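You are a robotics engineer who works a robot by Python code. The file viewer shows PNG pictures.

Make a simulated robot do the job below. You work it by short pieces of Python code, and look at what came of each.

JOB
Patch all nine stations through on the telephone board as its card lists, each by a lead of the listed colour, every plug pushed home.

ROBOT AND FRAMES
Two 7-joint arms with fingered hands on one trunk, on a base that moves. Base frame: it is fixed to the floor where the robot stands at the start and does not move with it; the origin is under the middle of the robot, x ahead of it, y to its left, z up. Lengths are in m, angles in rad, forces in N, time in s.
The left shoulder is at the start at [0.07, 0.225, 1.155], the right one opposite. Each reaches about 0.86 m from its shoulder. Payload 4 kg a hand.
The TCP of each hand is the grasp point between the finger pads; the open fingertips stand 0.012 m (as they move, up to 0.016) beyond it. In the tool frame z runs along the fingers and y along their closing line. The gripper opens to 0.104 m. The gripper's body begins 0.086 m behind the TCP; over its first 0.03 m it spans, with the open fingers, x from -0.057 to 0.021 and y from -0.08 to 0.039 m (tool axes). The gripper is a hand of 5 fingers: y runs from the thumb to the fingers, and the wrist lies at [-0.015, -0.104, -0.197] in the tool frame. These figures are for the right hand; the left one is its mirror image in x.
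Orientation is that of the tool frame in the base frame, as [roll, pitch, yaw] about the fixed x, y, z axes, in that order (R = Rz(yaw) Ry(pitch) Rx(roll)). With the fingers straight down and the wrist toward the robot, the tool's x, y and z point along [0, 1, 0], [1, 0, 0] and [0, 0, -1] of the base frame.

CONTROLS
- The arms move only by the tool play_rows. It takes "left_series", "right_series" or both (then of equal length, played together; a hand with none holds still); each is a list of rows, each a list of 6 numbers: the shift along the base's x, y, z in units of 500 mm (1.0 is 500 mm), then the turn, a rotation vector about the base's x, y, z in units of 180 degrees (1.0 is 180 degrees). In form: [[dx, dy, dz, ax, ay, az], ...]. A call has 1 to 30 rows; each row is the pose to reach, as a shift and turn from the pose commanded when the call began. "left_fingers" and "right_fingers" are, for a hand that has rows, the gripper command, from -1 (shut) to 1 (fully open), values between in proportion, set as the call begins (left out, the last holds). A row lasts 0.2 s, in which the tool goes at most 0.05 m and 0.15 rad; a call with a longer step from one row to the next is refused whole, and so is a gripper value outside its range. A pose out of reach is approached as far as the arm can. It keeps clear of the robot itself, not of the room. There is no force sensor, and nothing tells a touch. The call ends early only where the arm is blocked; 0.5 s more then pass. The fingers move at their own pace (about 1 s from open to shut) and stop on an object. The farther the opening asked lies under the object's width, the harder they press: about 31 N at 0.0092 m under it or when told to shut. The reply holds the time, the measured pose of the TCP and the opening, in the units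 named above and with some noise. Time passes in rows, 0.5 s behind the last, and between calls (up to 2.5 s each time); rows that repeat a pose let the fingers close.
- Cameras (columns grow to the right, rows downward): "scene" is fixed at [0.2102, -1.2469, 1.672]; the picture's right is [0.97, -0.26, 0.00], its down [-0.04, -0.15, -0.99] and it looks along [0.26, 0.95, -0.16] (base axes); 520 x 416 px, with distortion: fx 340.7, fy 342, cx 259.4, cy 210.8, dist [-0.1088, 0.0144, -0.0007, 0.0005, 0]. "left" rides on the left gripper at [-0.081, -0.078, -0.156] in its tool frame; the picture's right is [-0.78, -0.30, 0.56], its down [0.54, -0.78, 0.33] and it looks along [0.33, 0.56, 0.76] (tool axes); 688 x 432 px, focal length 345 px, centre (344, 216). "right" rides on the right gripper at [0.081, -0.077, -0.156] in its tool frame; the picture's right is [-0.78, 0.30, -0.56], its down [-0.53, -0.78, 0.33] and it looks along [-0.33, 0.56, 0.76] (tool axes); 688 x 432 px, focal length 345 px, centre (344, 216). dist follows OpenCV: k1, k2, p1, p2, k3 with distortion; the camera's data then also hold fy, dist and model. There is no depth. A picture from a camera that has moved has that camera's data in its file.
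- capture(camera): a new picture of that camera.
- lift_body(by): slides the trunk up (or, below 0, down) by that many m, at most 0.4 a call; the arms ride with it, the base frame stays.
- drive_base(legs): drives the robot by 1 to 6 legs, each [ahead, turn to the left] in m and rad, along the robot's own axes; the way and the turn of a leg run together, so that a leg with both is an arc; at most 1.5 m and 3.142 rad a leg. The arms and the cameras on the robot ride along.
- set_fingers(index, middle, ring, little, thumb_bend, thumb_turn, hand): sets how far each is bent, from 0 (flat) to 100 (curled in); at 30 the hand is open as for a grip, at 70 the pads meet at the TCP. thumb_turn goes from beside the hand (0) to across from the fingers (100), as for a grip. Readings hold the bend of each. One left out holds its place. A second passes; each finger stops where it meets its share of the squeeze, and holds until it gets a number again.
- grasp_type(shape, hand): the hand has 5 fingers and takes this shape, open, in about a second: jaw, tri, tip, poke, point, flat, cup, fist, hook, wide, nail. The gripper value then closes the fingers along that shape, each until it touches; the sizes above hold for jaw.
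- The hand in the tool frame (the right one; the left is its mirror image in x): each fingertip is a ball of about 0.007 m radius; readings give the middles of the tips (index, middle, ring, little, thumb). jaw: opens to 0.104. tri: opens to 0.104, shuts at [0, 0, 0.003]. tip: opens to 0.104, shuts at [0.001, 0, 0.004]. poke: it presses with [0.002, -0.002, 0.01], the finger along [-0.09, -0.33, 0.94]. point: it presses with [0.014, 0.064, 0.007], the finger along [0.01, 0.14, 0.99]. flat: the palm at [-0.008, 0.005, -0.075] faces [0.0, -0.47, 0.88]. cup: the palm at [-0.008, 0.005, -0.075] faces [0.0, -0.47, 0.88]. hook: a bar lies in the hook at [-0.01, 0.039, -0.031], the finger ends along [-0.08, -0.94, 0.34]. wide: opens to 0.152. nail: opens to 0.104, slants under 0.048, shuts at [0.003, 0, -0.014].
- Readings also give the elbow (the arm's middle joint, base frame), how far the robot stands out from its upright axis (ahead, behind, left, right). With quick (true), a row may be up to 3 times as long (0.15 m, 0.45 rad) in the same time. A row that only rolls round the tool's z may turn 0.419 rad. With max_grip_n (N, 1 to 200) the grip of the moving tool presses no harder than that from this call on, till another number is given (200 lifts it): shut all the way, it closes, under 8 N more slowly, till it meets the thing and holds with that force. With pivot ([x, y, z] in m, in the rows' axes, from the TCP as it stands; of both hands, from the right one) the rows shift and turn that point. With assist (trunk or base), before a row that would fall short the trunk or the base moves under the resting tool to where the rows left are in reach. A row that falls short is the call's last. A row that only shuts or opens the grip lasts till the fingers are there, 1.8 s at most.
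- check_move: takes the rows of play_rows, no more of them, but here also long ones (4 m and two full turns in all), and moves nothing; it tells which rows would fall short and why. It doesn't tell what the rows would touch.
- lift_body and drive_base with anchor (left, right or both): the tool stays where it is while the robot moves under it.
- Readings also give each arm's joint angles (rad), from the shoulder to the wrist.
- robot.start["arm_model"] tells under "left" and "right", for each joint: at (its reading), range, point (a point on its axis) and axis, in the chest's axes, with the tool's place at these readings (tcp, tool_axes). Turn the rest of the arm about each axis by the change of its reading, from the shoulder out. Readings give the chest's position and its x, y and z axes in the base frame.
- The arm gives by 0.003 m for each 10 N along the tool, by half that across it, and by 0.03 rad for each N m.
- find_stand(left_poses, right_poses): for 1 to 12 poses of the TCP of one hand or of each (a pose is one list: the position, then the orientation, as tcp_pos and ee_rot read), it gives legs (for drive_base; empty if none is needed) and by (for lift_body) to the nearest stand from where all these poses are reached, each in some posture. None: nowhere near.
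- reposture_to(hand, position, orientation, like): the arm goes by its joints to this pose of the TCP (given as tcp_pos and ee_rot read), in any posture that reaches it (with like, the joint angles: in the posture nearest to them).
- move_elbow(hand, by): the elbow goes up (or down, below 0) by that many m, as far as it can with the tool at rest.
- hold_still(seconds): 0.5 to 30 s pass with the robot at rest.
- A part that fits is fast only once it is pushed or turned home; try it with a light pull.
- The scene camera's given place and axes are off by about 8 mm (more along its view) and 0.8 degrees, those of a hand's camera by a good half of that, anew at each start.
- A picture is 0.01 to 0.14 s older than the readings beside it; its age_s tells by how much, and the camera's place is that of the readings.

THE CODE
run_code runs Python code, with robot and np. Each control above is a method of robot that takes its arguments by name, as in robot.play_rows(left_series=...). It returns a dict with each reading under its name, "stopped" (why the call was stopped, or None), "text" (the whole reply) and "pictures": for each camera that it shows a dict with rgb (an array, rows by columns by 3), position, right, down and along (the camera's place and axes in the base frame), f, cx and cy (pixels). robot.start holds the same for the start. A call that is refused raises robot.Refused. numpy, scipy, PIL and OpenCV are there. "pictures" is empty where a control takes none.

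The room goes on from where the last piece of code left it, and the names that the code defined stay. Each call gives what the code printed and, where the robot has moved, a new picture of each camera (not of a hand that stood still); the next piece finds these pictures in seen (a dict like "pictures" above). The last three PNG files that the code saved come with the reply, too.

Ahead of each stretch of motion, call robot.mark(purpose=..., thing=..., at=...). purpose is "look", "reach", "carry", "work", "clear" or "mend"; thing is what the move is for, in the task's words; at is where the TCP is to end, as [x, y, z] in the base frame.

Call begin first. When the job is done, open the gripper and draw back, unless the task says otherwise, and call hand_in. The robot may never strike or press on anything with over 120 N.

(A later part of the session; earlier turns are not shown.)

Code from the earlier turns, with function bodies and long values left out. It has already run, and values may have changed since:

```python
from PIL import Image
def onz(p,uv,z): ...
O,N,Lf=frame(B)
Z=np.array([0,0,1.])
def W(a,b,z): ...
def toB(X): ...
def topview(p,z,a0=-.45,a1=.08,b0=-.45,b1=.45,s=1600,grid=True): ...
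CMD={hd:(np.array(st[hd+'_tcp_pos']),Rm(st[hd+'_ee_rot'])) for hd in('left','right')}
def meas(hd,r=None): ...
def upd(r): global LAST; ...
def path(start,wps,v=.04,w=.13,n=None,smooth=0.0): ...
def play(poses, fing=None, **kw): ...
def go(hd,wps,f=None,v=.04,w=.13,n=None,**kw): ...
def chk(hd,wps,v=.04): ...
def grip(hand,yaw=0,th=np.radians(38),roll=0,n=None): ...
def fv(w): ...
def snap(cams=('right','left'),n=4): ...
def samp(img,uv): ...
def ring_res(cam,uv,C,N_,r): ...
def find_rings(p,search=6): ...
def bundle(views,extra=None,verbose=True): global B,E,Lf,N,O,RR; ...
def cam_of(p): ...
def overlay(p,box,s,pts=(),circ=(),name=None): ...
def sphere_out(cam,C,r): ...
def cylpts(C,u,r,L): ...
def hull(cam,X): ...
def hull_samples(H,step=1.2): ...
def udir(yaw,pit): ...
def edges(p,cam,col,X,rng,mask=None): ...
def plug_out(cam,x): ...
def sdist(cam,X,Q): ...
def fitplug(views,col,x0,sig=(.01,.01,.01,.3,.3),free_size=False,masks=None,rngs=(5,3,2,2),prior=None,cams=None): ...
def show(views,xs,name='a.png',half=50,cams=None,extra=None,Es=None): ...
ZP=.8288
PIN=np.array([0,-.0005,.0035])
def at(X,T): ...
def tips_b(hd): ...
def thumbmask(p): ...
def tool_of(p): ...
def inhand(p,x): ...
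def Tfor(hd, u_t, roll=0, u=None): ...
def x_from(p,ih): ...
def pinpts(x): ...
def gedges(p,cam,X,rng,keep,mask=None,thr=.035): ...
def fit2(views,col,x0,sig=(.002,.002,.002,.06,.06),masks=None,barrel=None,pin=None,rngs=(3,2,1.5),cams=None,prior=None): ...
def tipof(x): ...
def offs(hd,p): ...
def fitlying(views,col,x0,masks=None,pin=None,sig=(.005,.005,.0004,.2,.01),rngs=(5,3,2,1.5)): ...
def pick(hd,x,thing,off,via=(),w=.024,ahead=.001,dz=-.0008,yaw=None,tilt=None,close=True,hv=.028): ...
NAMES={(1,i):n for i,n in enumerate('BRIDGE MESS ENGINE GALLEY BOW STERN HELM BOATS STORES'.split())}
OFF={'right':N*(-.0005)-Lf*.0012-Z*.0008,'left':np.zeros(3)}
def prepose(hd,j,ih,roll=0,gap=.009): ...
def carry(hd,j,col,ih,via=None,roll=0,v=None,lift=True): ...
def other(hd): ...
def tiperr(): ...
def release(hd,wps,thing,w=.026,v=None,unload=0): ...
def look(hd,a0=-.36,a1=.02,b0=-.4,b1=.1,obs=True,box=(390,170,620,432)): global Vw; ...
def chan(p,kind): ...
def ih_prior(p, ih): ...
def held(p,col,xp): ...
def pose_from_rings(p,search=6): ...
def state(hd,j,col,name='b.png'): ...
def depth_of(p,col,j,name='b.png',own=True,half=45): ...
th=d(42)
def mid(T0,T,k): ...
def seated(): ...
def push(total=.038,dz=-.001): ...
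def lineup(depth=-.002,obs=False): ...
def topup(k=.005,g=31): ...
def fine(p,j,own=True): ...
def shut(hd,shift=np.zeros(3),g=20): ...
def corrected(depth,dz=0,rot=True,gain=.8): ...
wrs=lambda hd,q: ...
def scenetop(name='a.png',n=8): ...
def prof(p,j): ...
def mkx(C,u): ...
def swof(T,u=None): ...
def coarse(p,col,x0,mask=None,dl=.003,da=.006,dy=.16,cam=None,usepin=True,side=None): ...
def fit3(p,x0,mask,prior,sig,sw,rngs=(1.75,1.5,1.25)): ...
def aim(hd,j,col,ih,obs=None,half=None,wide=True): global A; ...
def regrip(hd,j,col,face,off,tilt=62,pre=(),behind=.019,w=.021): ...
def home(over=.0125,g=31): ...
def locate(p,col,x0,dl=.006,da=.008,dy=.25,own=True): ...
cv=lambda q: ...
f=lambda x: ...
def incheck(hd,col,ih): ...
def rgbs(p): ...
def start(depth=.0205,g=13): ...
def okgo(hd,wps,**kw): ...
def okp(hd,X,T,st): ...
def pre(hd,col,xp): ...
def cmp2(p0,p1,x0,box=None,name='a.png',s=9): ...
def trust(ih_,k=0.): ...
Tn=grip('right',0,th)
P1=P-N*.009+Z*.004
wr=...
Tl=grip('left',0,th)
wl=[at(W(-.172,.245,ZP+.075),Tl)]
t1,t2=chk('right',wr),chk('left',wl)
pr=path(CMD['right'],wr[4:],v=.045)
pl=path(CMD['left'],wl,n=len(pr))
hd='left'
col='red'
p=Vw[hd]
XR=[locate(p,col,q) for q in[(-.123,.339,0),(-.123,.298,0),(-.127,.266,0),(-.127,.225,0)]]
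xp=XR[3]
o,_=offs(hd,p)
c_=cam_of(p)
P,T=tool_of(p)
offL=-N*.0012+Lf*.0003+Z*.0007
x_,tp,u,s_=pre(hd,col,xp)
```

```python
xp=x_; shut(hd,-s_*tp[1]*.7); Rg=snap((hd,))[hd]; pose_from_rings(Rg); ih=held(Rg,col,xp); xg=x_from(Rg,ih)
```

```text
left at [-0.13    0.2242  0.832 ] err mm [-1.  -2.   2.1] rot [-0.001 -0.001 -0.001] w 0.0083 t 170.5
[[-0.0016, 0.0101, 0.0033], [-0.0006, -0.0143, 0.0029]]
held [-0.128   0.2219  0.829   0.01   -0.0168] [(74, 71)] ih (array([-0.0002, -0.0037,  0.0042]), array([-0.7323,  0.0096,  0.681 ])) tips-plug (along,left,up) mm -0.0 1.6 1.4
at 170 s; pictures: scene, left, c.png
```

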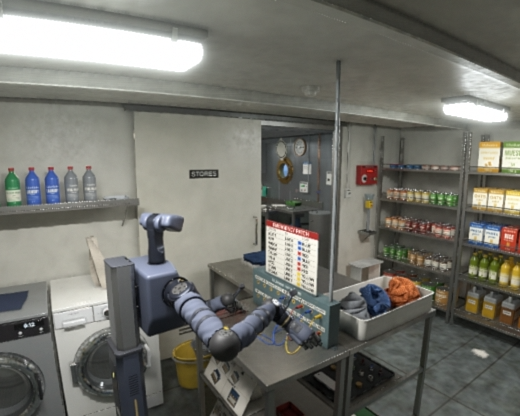

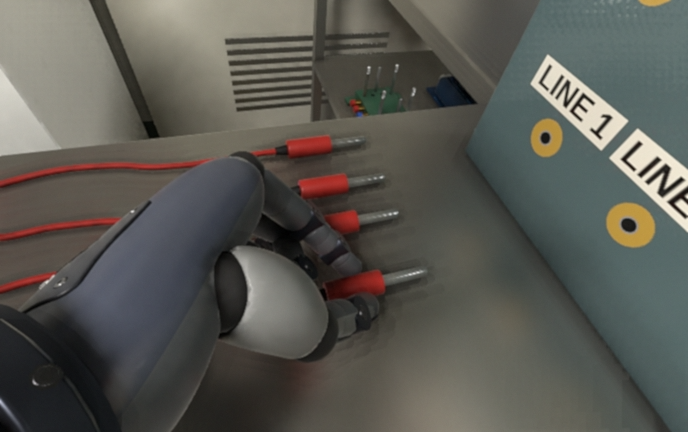

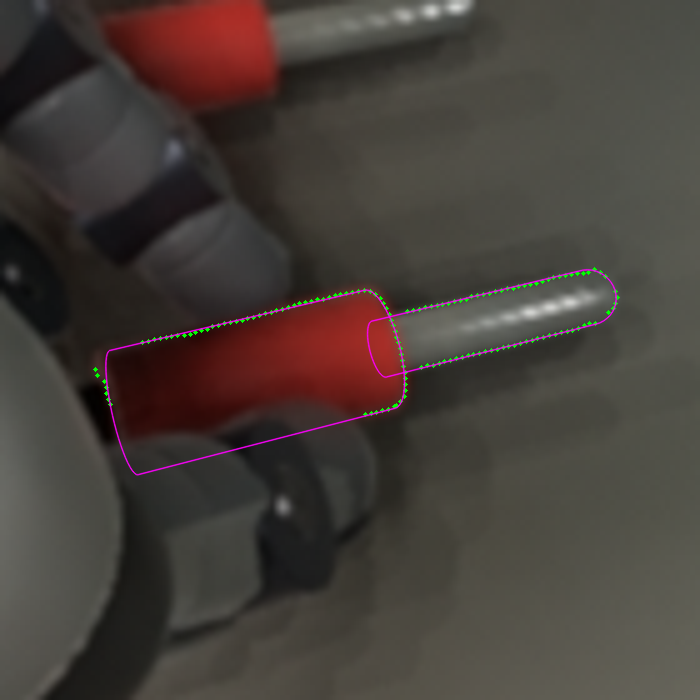

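```python
YB={'left':-.0013,'right':-.0002}
def ih_prior(p,ih):
    c=ih[0].copy(); c[1]=p['tips'][[0,4],1].mean()+YB[p['cam']]; return c,ih[1]
OFF['left']=-N*.001-Lf*.0006+Z*.001
j=(0,2); print(NAMES[j]); carry(hd,j,col,ih,via=lambda P,T0,Pp,T:[(P+Z*.035-Lf*.02+N*.005,T0),(Pp-N*.035+Lf*.008-Z*.002,mid(T0,T,.8))],roll=0,v=[.025,.03,.02]); cmp2(Rg,A['p'],xg,name='b.png')
```

```text
LINE 3
left at [-0.0556  0.1361  0.8863] err mm [ 0.4 -0.   3.2] rot [-0.001 -0.002 -0.001] w 0.0098 t 172.7
[[-0.0016, 0.0101, 0.0033], [-0.0012, -0.0133, 0.0018]]
rings (array([-1.9,  0.4,  0. ,  0. ,  0.7, -0.7]), 0.13) 8
pred tip [-9.1  1.2  2.2] [-0.0005  0.0026]
    [-9.8  1.3  0.7] [ 0.0134 -0.0198] (0.77, 1.78, 118) [-0.0007 -0.0005 -0.0005  0.0142 -0.0223]
    [-9.1  0.6  2.5] [-0.0036  0.0189] (1.1, 1.75, 116) [ 0.0001 -0.0005 -0.0005 -0.0032  0.0163]
    [-9.7  0.   3.8] [-0.0155  0.0475] (1.11, 1.74, 126) [-0.0005 -0.0005 -0.0005 -0.0154  0.0447]
    [-9.8 -0.1  4. ] [-0.0166  0.0504] (1.14, 1.74, 127) [-0.0006 -0.0005 -0.0004 -0.0166  0.0475]
tip [-9.8 -0.1  4. ] [-0.0166  0.0504]
at 173 s; pictures: scene, left, a.png, b.png
```

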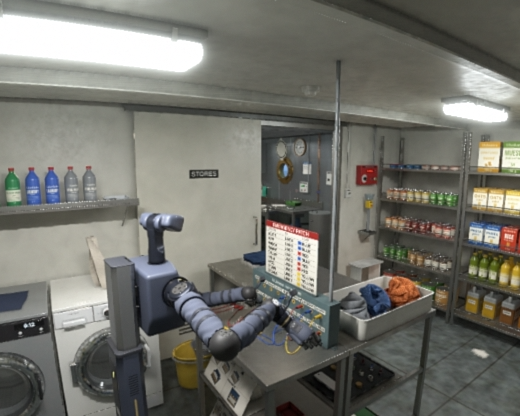

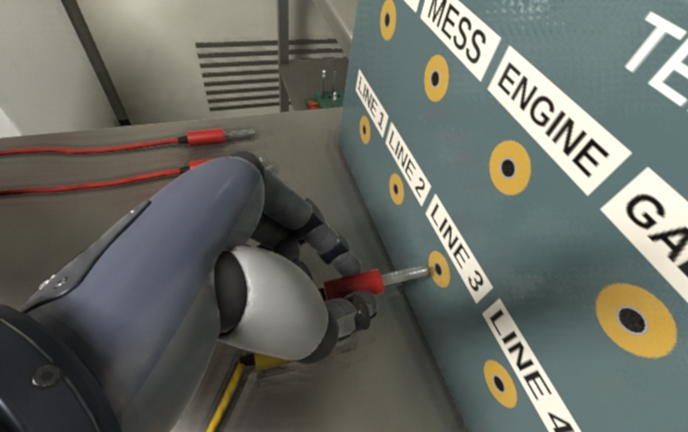

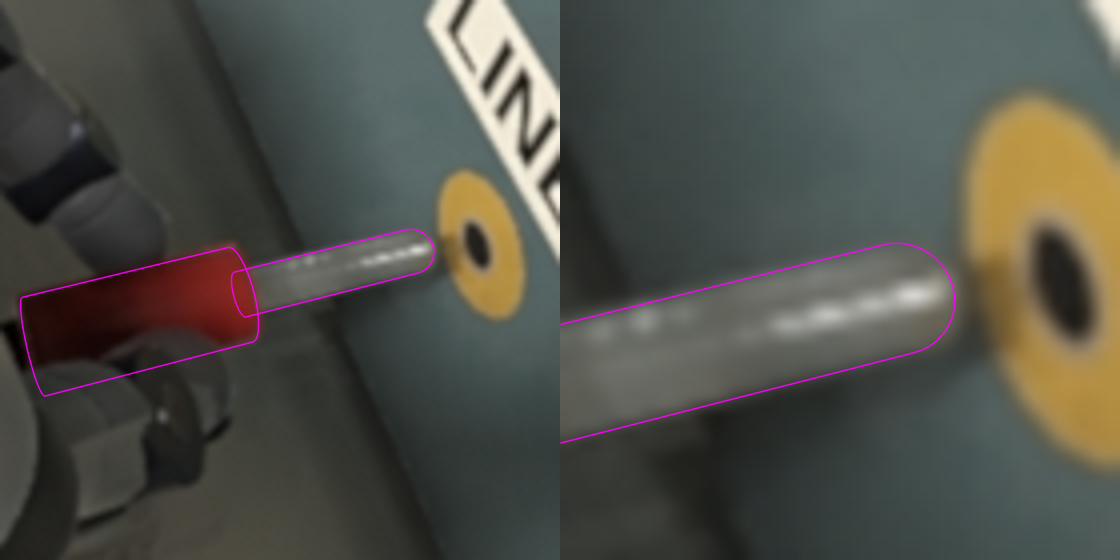

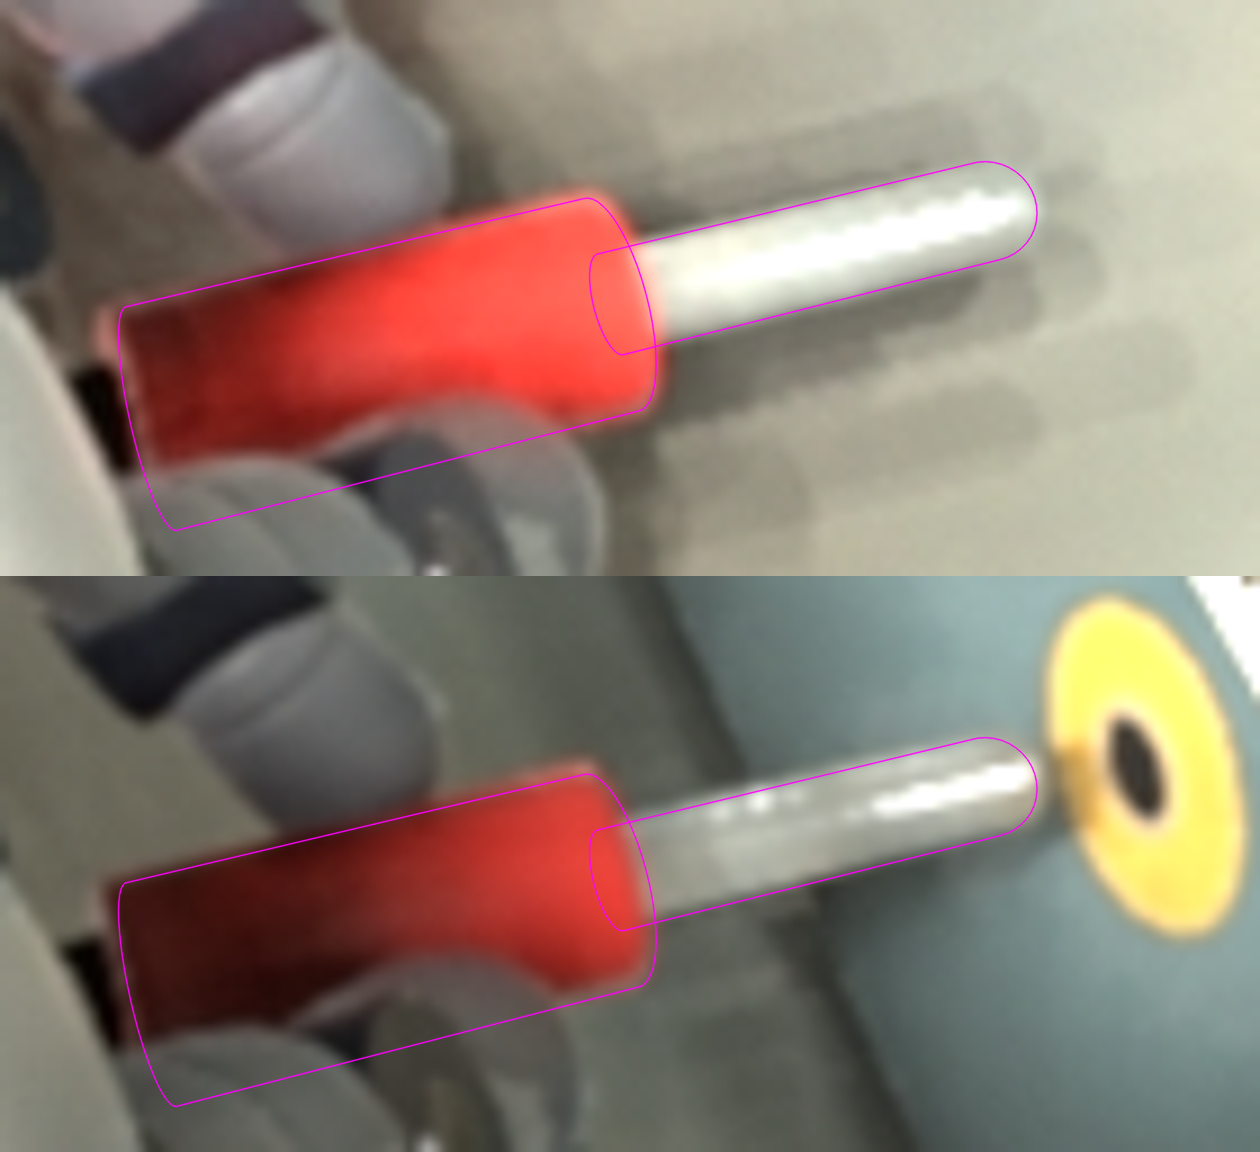

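```python
trust(ih,.5); lineup(); cmp2(Rg,A['p'],xg,name='b.png')
```

```text
trusted tip [-9.4  0.3  3.1] [-0.0086  0.0265]
left at [-0.0475  0.1344  0.8829] err mm [ 1.1 -1.1  1.6] rot [-0.001  0.003 -0.001] w 0.0098 t 173.4
rings (array([-2.9, -0.7,  0.7,  0.2,  0.9,  0. ]), 0.16) 8
pred tip [-1.8  0.8 -0.9] [-0.0019 -0.0023]
    [-2.   0.6 -0. ] [-0.0092  0.027 ] (1.72, 1.35, 115) [-0.0002  0.0001 -0.0004 -0.0074  0.0293]
    [-2.   0.5  0.2] [-0.0095  0.0281] (1.75, 1.35, 113) [-0.0002  0.0001 -0.0003 -0.0077  0.0304]
    [-2.   0.2  1. ] [-0.0165  0.0451] (1.99, 1.34, 118) [-0.0002  0.     -0.0002 -0.0148  0.0473]
tip [-2.   0.2  1. ] [-0.0165  0.0451]
at 173 s; pictures: scene, left, a.png, b.png
```

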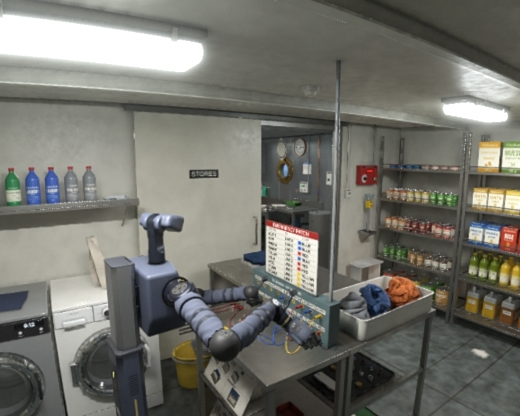

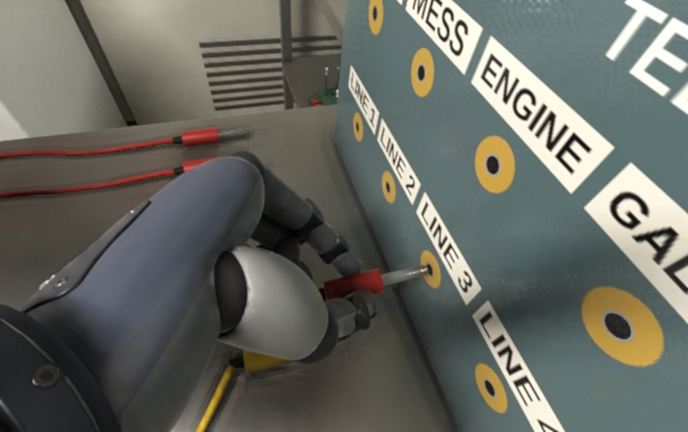

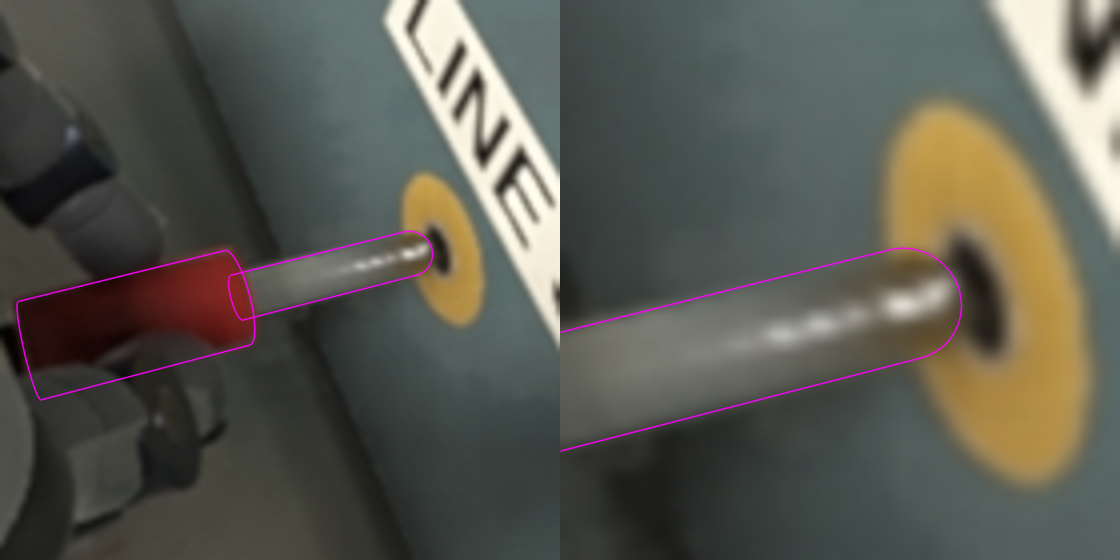

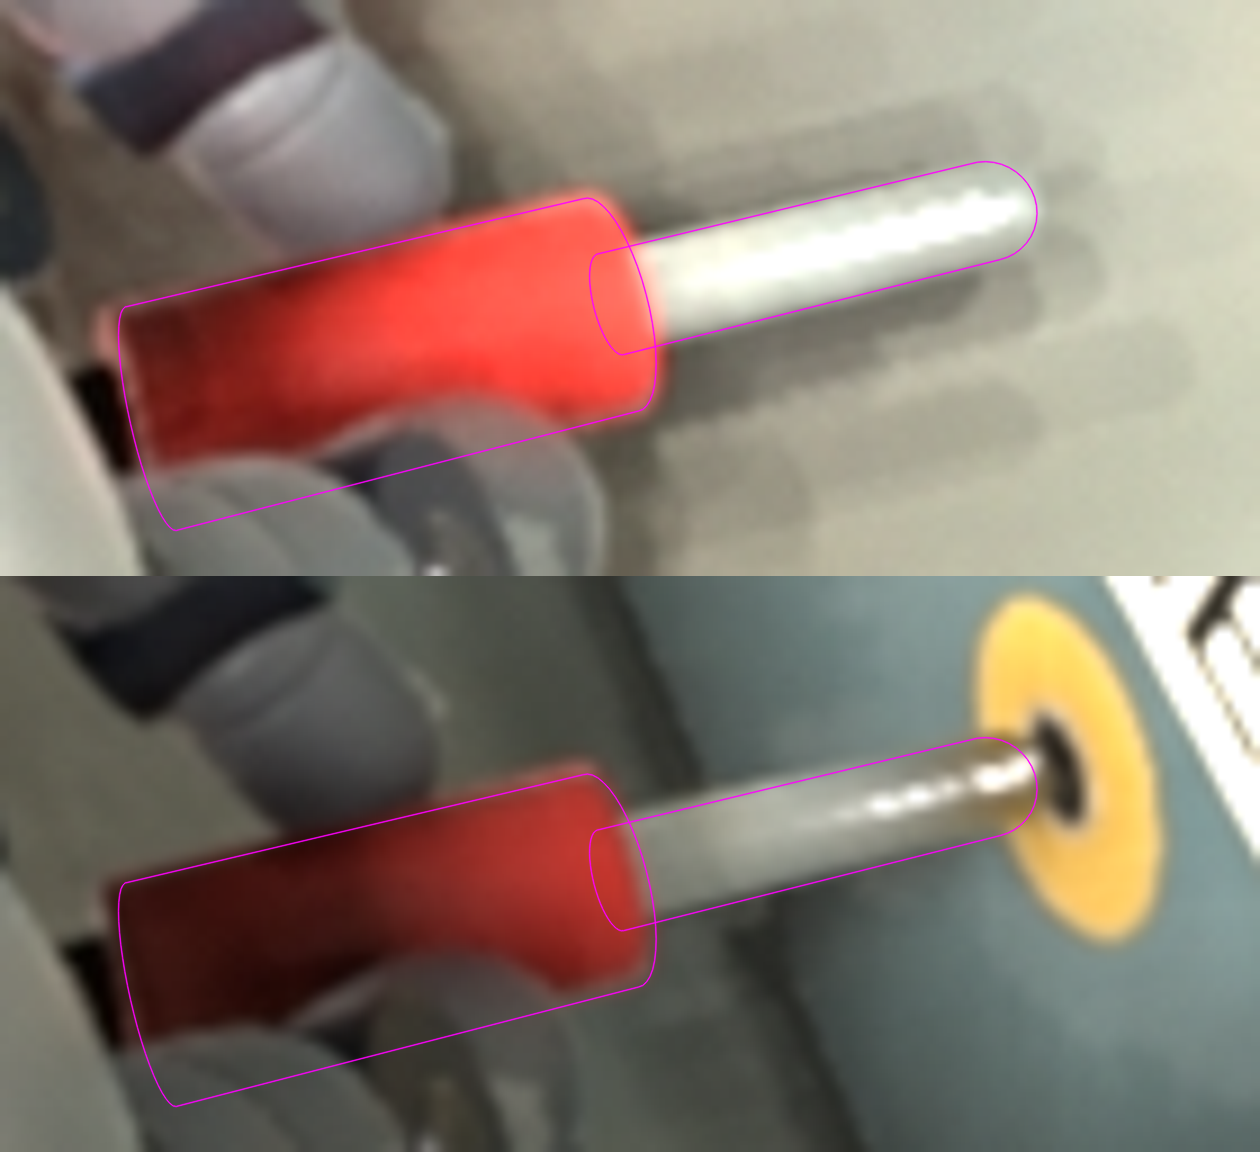

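```python
print('yellow at',toB(onz(cam_of(A['p']),(252,360),ZP)))
trust(ih,.6); WIN=(-.020,-.006); fc=start()/1e3
if -.018<fc<-.009:
    P,T=CMD[hd]; regrip(hd,j,col,fc,-Lf*.0008+Z*.001-N*.001,pre=[(P-N*.002,T)],tilt=62)
```

```text
yellow at [-0.1094  0.1245  0.8288]
trusted tip [-1.8  0.6 -0.1] [-0.0074  0.0166]
left at [-0.0288  0.134   0.8858] err mm [-2.5 -0.7  3.7] rot [-0.003  0.     0.   ] w 0.0075 t 174.9
[[-0.0026, 0.0092, 0.0039], [-0.0012, -0.0133, 0.0018]]
rings 7 0.16 tips [[-25.3, 12.0, 2.6], [-27.6, -10.5, 3.3]] cmd-true [ 3.4  0.2 -2.9] face [-13.4    2.76]
left at [-0.0343  0.1324  0.8819] err mm [ 0.2 -0.7  1.3] rot [ 0.001  0.001 -0.   ] w 0.0189 t 176.4
regrip rings 8 tips [[-31.1, 18.9, -0.6], [-33.6, -17.7, 0.1]] face (-13.8, 2.52)
at 177 s; pictures: scene, left, b.png, c.png
```

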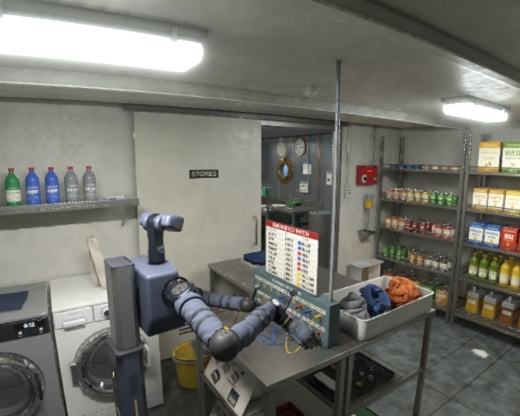

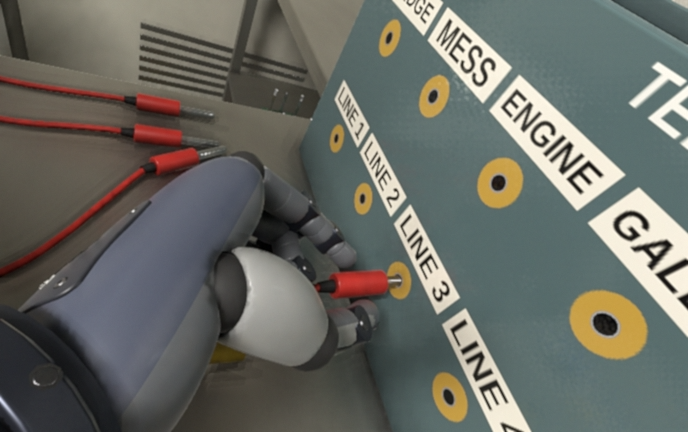

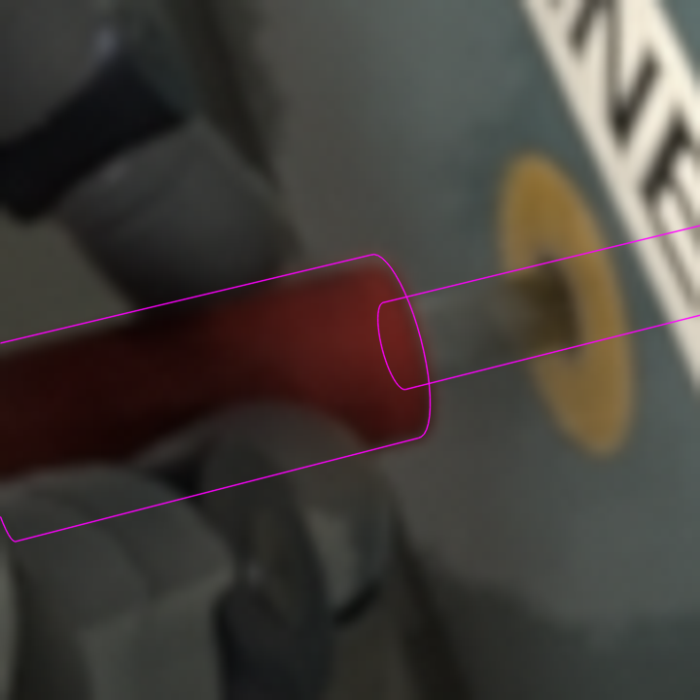

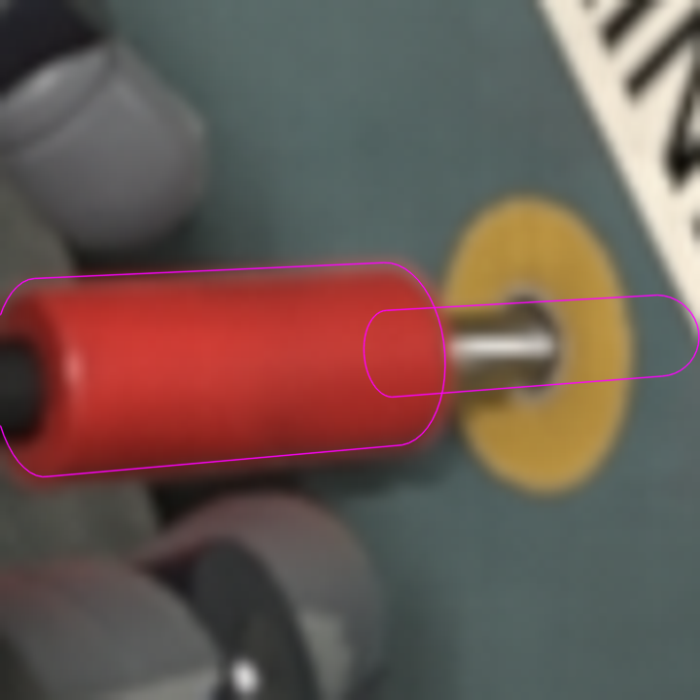

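```python
WIN=(-.012,.0021); A['tp']=A['tp']+[0,-.0008,0]; home()
```

```text
left at [-0.0193  0.1309  0.8838] err mm [-10.7  -2.3   5.7] rot [ 0.001 -0.002  0.008] w 0.0028 t 178.8
rings 8 0.15 tips [[-15.4, 11.8, -1.1], [-18.5, -9.4, 0.2]] cmd-true [11.4  1.6 -5.1] face [-0.8   3.32]
fine (array([ -0.58, -30.77,   6.72,  -0.02,  -0.01]), 55)
at 179 s; pictures: scene, right, left, b.png
```

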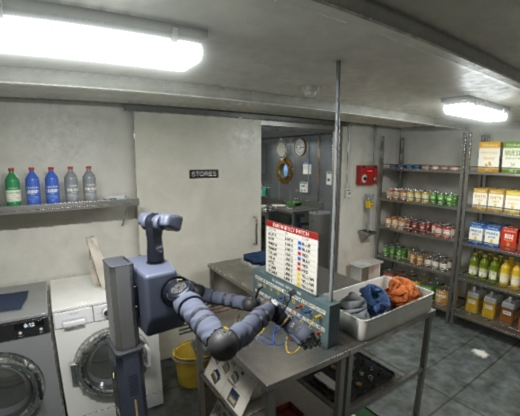

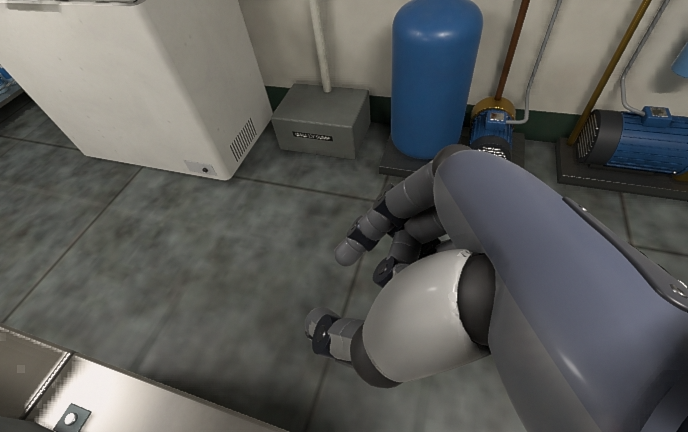

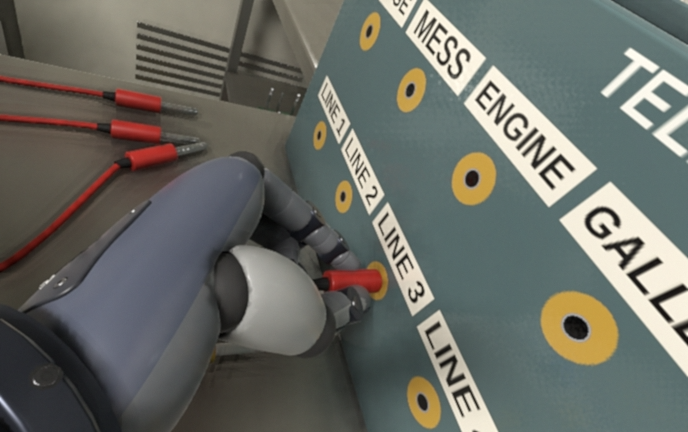

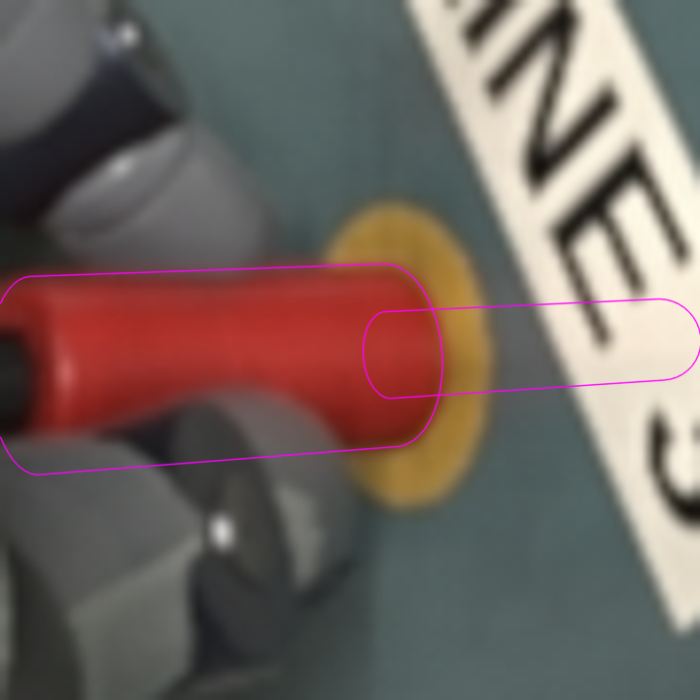

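```python
p=A['pin']; Image.fromarray(topview(cam_of(p),ZP,a0=-.26,a1=.0,b0=.18,b1=.4,s=3600)).save('b.png')
XR=[locate(p,col,q,dl=.009,dy=.3) for q in[(-.125,.339,0),(-.124,.299,0),(-.122,.27,.45)]]
```

```text
lying [-0.1262  0.3396  0.8287 -0.0078  0.0007] [(98, 32)]
lying [-0.1263  0.2985  0.8288 -0.0158  0.0017] [(104, 54)]
lying [-0.114   0.2738  0.8283  0.5012  0.003 ] [(106, 50)]
at 179 s; pictures: b.png, a.png
```

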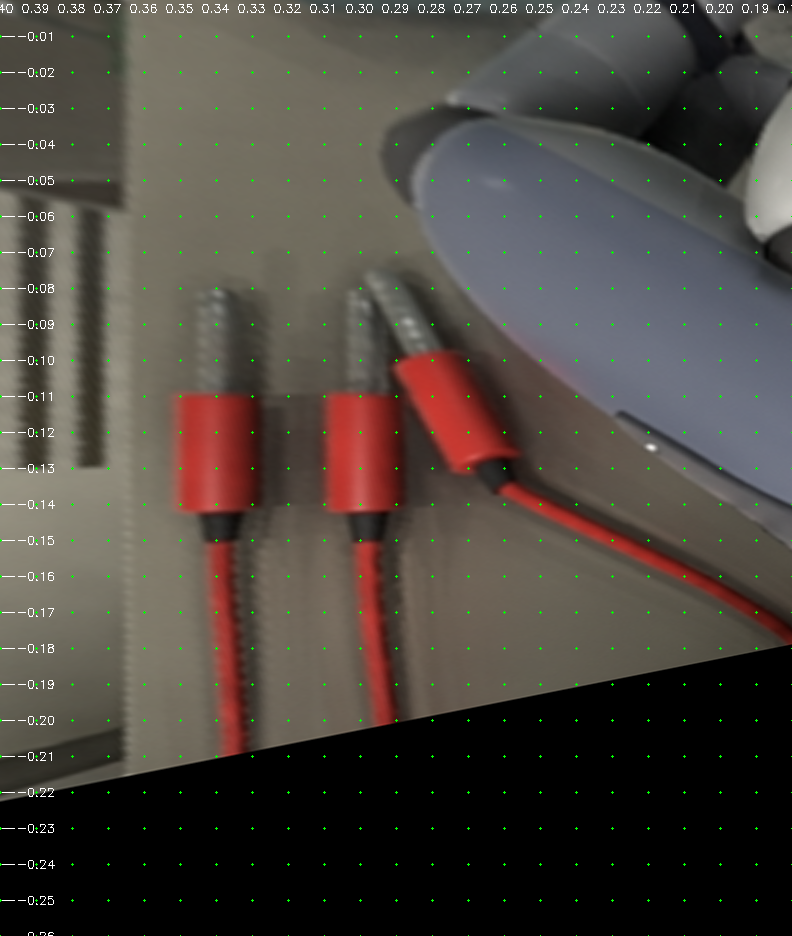

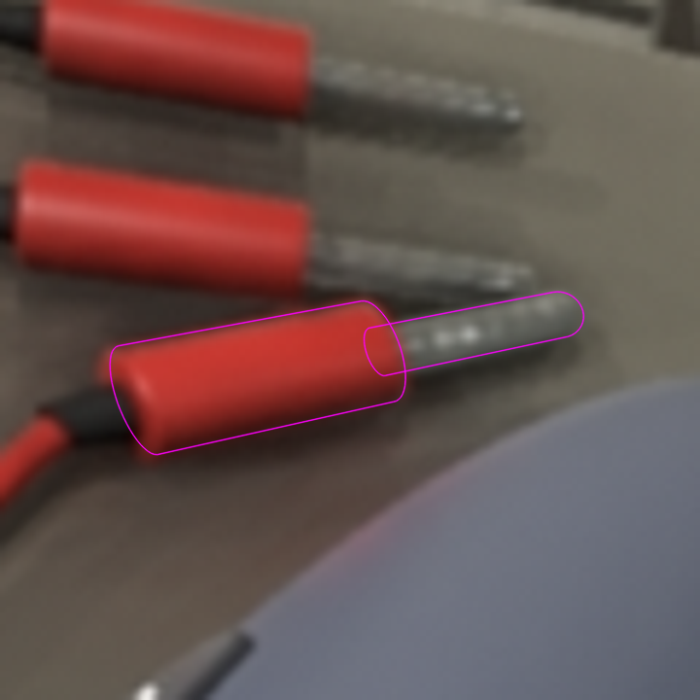

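```python
def rel(hd,wps,thing,w=.026,v=None):
    P,T=CMD[hd]; Pm=meas(hd)[0]; e=Pm-P; P1=P+N*(e@N)*.9+Z*max(e[2]-.002,0)*.7
    full=[(P1-N*.001+Z*.001,T),(P1-N*.012+Z*.014,T)]+list(wps); t=chk(hd,full)
    if not t.startswith('every row'): print(t[:400]); raise SystemExit('not in reach')
    robot.mark(purpose='clear',thing=thing,at=wps[-1][0].tolist()); go(hd,[(P1,T)],n=1)
    return go(hd,full,f=fv(w),v=[.002,.02]+(v or [.035]*len(wps)))
P,T=CMD[hd]; Tn=grip(hd,0,th); xp=XR[1]; Xh=W(xp[0],xp[1],ZP)
rel(hd,[(W(-.09,.17,.925),mid(T,Tn,.4)),at(Xh-N*.035+Z*.065-Lf*.005,Tn)],'the red plug in LINE 3',w=.022,v=[.035,.04])
look(hd,b0=.05,b1=.4,obs=False); xp=locate(Vw[hd],col,(xp[0],xp[1],xp[3])); o,_=offs(hd,Vw[hd]); print(o@N,o@Lf,o[2],len(Vw[hd]['rings']))
```

```text
left at [-0.0191  0.1306  0.884 ] err mm [-0.9 -2.6  3.3] rot [-0.     0.     0.004] w 0.0026 t 179.6
left at [-0.1646  0.2931  0.898 ] err mm [-1.  -0.9  1.6] rot [ 0.001  0.001 -0.006] w 0.0223 t 182.3
lying [-0.1246  0.2987  0.8288 -0.0088  0.0007] [(68, 52)]
-0.002296720832146463 0.000363715724419899 0.0011734505656578742 2
at 182 s; pictures: scene, right, left, b.png, a.png
```

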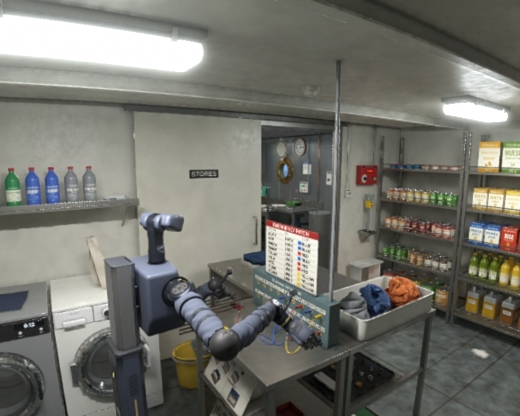

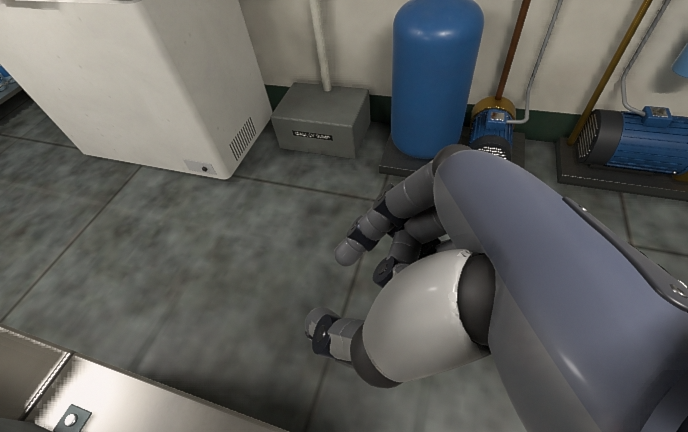

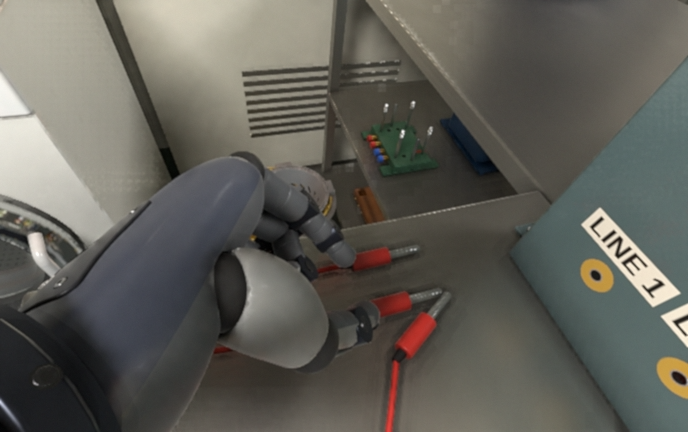

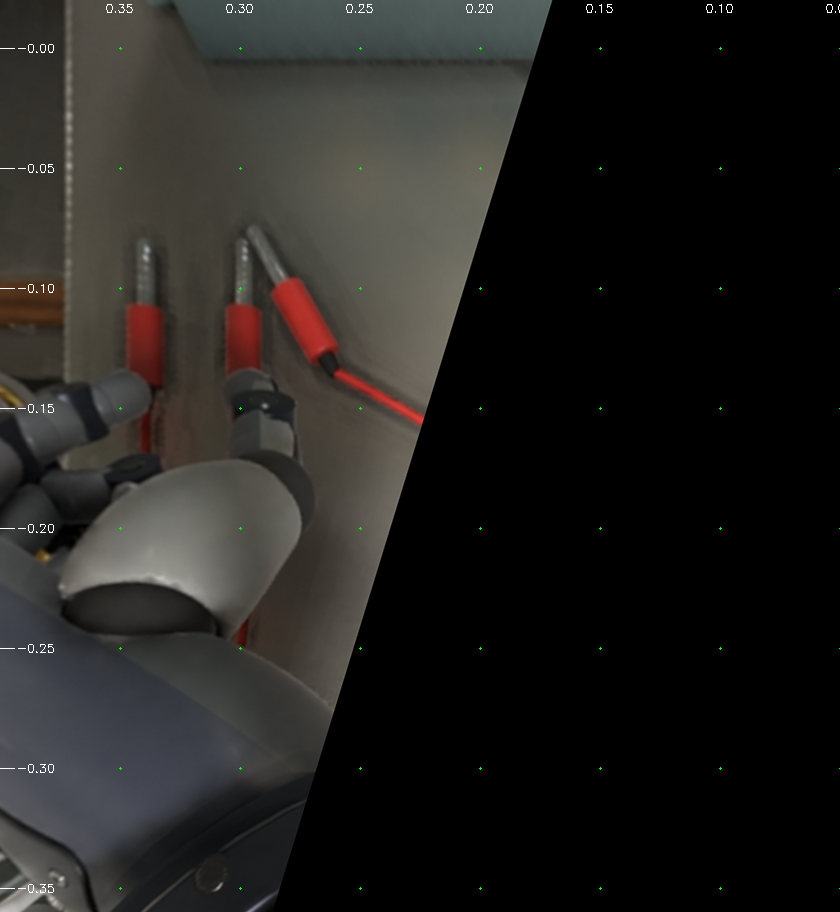

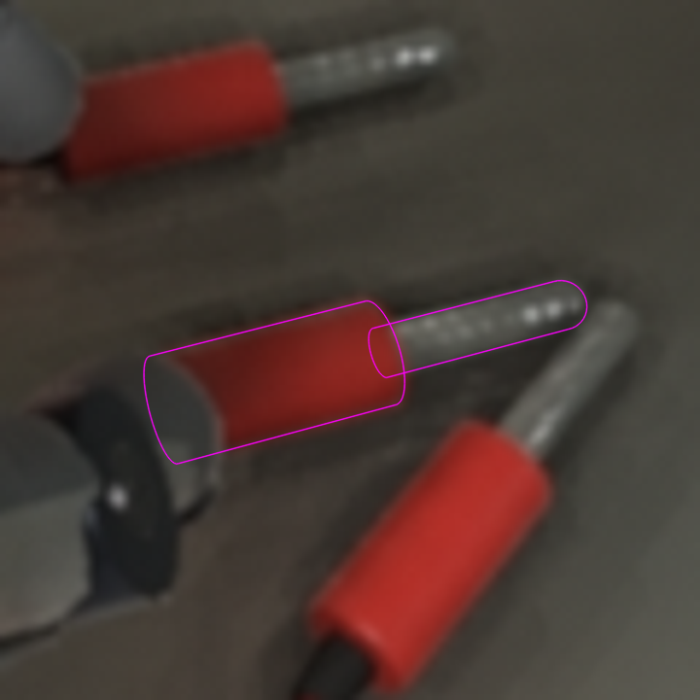

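```python
offL=-N*.0018-Lf*.001+Z*.0009
pick(hd,xp,'the red plug for LINE 2',offL-Lf*.002,w=.021,ahead=-.0015,dz=-.0008,close=False)
x_,tp,u,s_=pre(hd,col,xp)
```

```text
left at [-0.126   0.3024  0.8304] err mm [0.6 0.2 0.7] rot [ 0.001 -0.001 -0.001] w 0.0216 t 183.7
tips [[-0.1237, 0.3208, 0.8275], [-0.1233, 0.2849, 0.8285]]
rings 1 plug [-0.1242  0.2981  0.829  -0.001   0.0026] [(83, 74)] tips(along,left,up) [[-0.9, 23.3, -0.5], [-0.3, -12.6, 0.4]] off [-0.7  0.7  1.4]
at 184 s; pictures: scene, left, c.png
```

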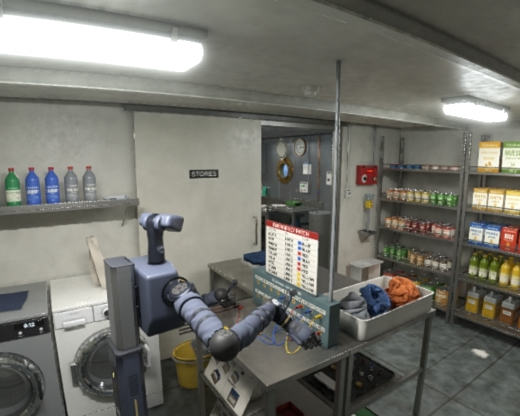

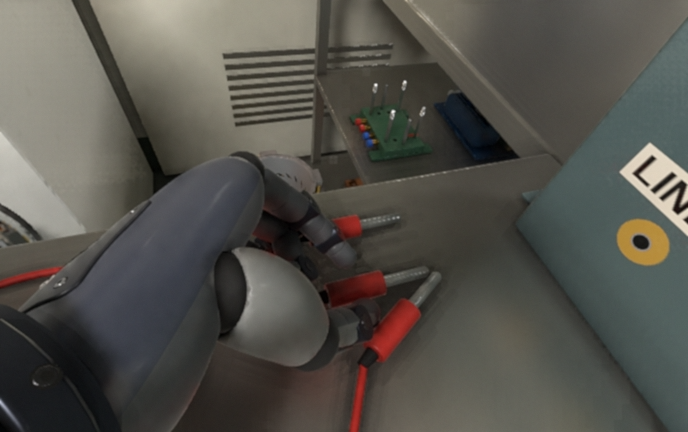

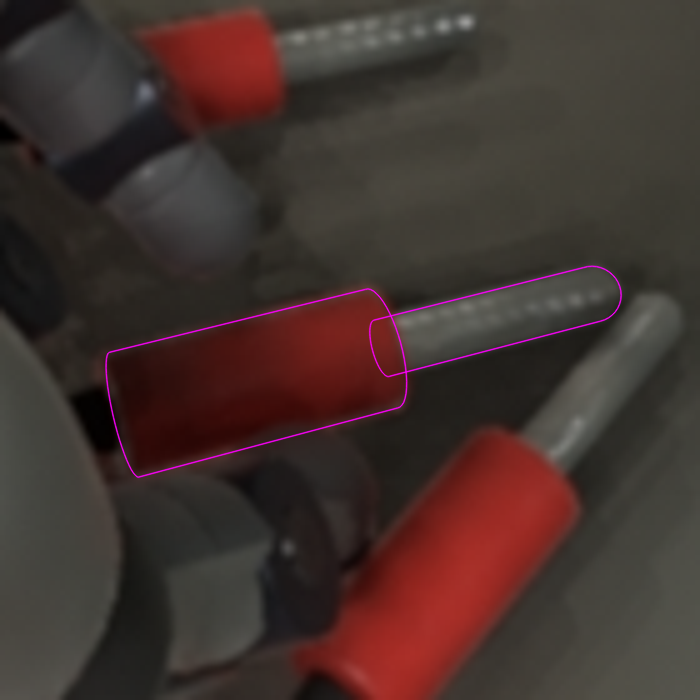

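```python
xp=x_; shut(hd,-s_*.002); Rg=snap((hd,))[hd]; pose_from_rings(Rg); ih=held(Rg,col,xp); xg=x_from(Rg,ih)
```

```text
left at [-0.1257  0.2997  0.8325] err mm [ 0.9 -0.6  2.8] rot [ 0.003 -0.    -0.002] w 0.0026 t 184.5
[[-0.0009, 0.0114, 0.0056], [-0.0007, -0.0135, 0.0038]]
held [-0.1245  0.298   0.8296 -0.0168  0.0067] [(81, 73)] ih (array([-0.0009, -0.0035,  0.004 ]), array([-0.7468, -0.0068,  0.6651])) tips-plug (along,left,up) mm 0.4 2.4 -0.6
at 184 s; pictures: scene, left, c.png
```

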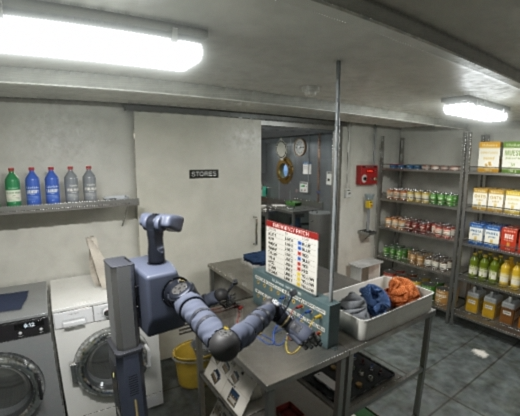

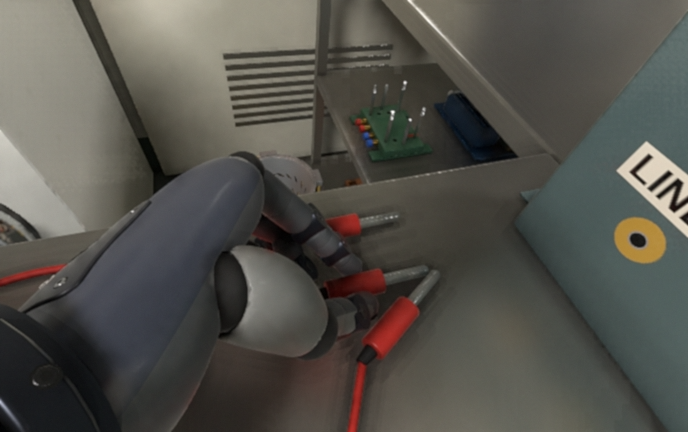

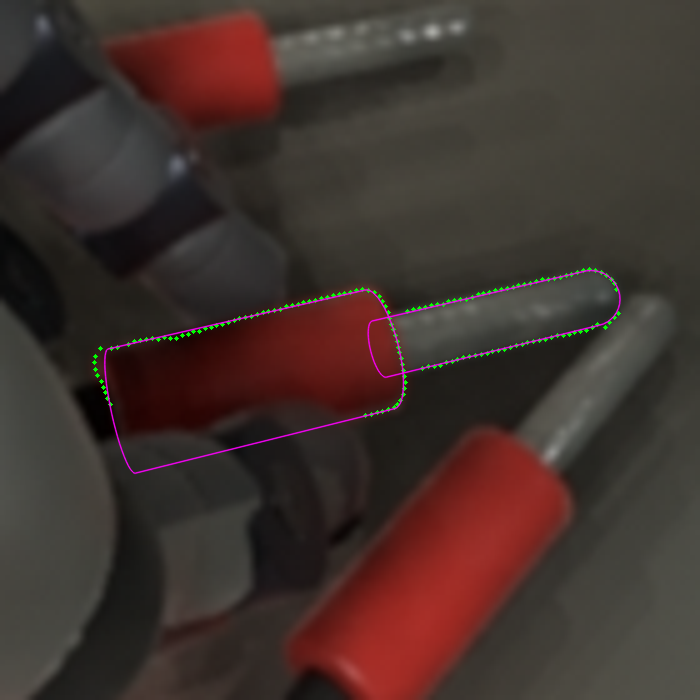

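```python
YB['left']=-.0019; OFF['left']=-N*.0008-Lf*.0002+Z*.002
j=(0,1); print(NAMES[j]); carry(hd,j,col,ih,via=lambda P,T0,Pp,T:[(P+Z*.05+N*.012-Lf*.005,T0),(Pp-N*.025+Lf*.05+Z*.014,mid(T0,T,.6)),(Pp-N*.02+Lf*.008+Z*.003,T)],roll=0,v=[.028,.03,.03,.015]); cmp2(Rg,A['p'],xg,name='b.png')
```

```text
LINE 2
left at [-0.0554  0.2004  0.8828] err mm [ 1.3 -0.9  1.3] rot [ 0.002 -0.001 -0.001] w 0.0049 t 186.5
[[-0.001, 0.0097, 0.0052], [-0.0007, -0.0135, 0.0038]]
rings (array([-2.5,  0.8,  0.3, -0. ,  0.8, -0.6]), 0.14) 6
pred tip [-9.5 -0.4 -1. ] [-0.0007  0.002 ]
    [-9.2  1.1 -1.7] [ 0.0391 -0.0095] (1.26, 1.31, 108) [ 0.0004 -0.0004 -0.0002  0.0397 -0.0117]
    [-9.8  0.6 -0.6] [0.0295 0.0143] (1.25, 1.31, 118) [-0.0002 -0.0004 -0.0002  0.0303  0.0121]
    [-9.8  0.6 -0.6] [0.0293 0.0146] (1.25, 1.31, 117) [-0.0002 -0.0004 -0.0002  0.0301  0.0124]
    [-9.8  0.6 -0.5] [0.0278 0.0174] (1.2, 1.32, 118) [-0.0002 -0.0003 -0.0003  0.0286  0.0152]
tip [-9.8  0.6 -0.6] [0.0295 0.0143]
at 187 s; pictures: scene, left, a.png, b.png
```

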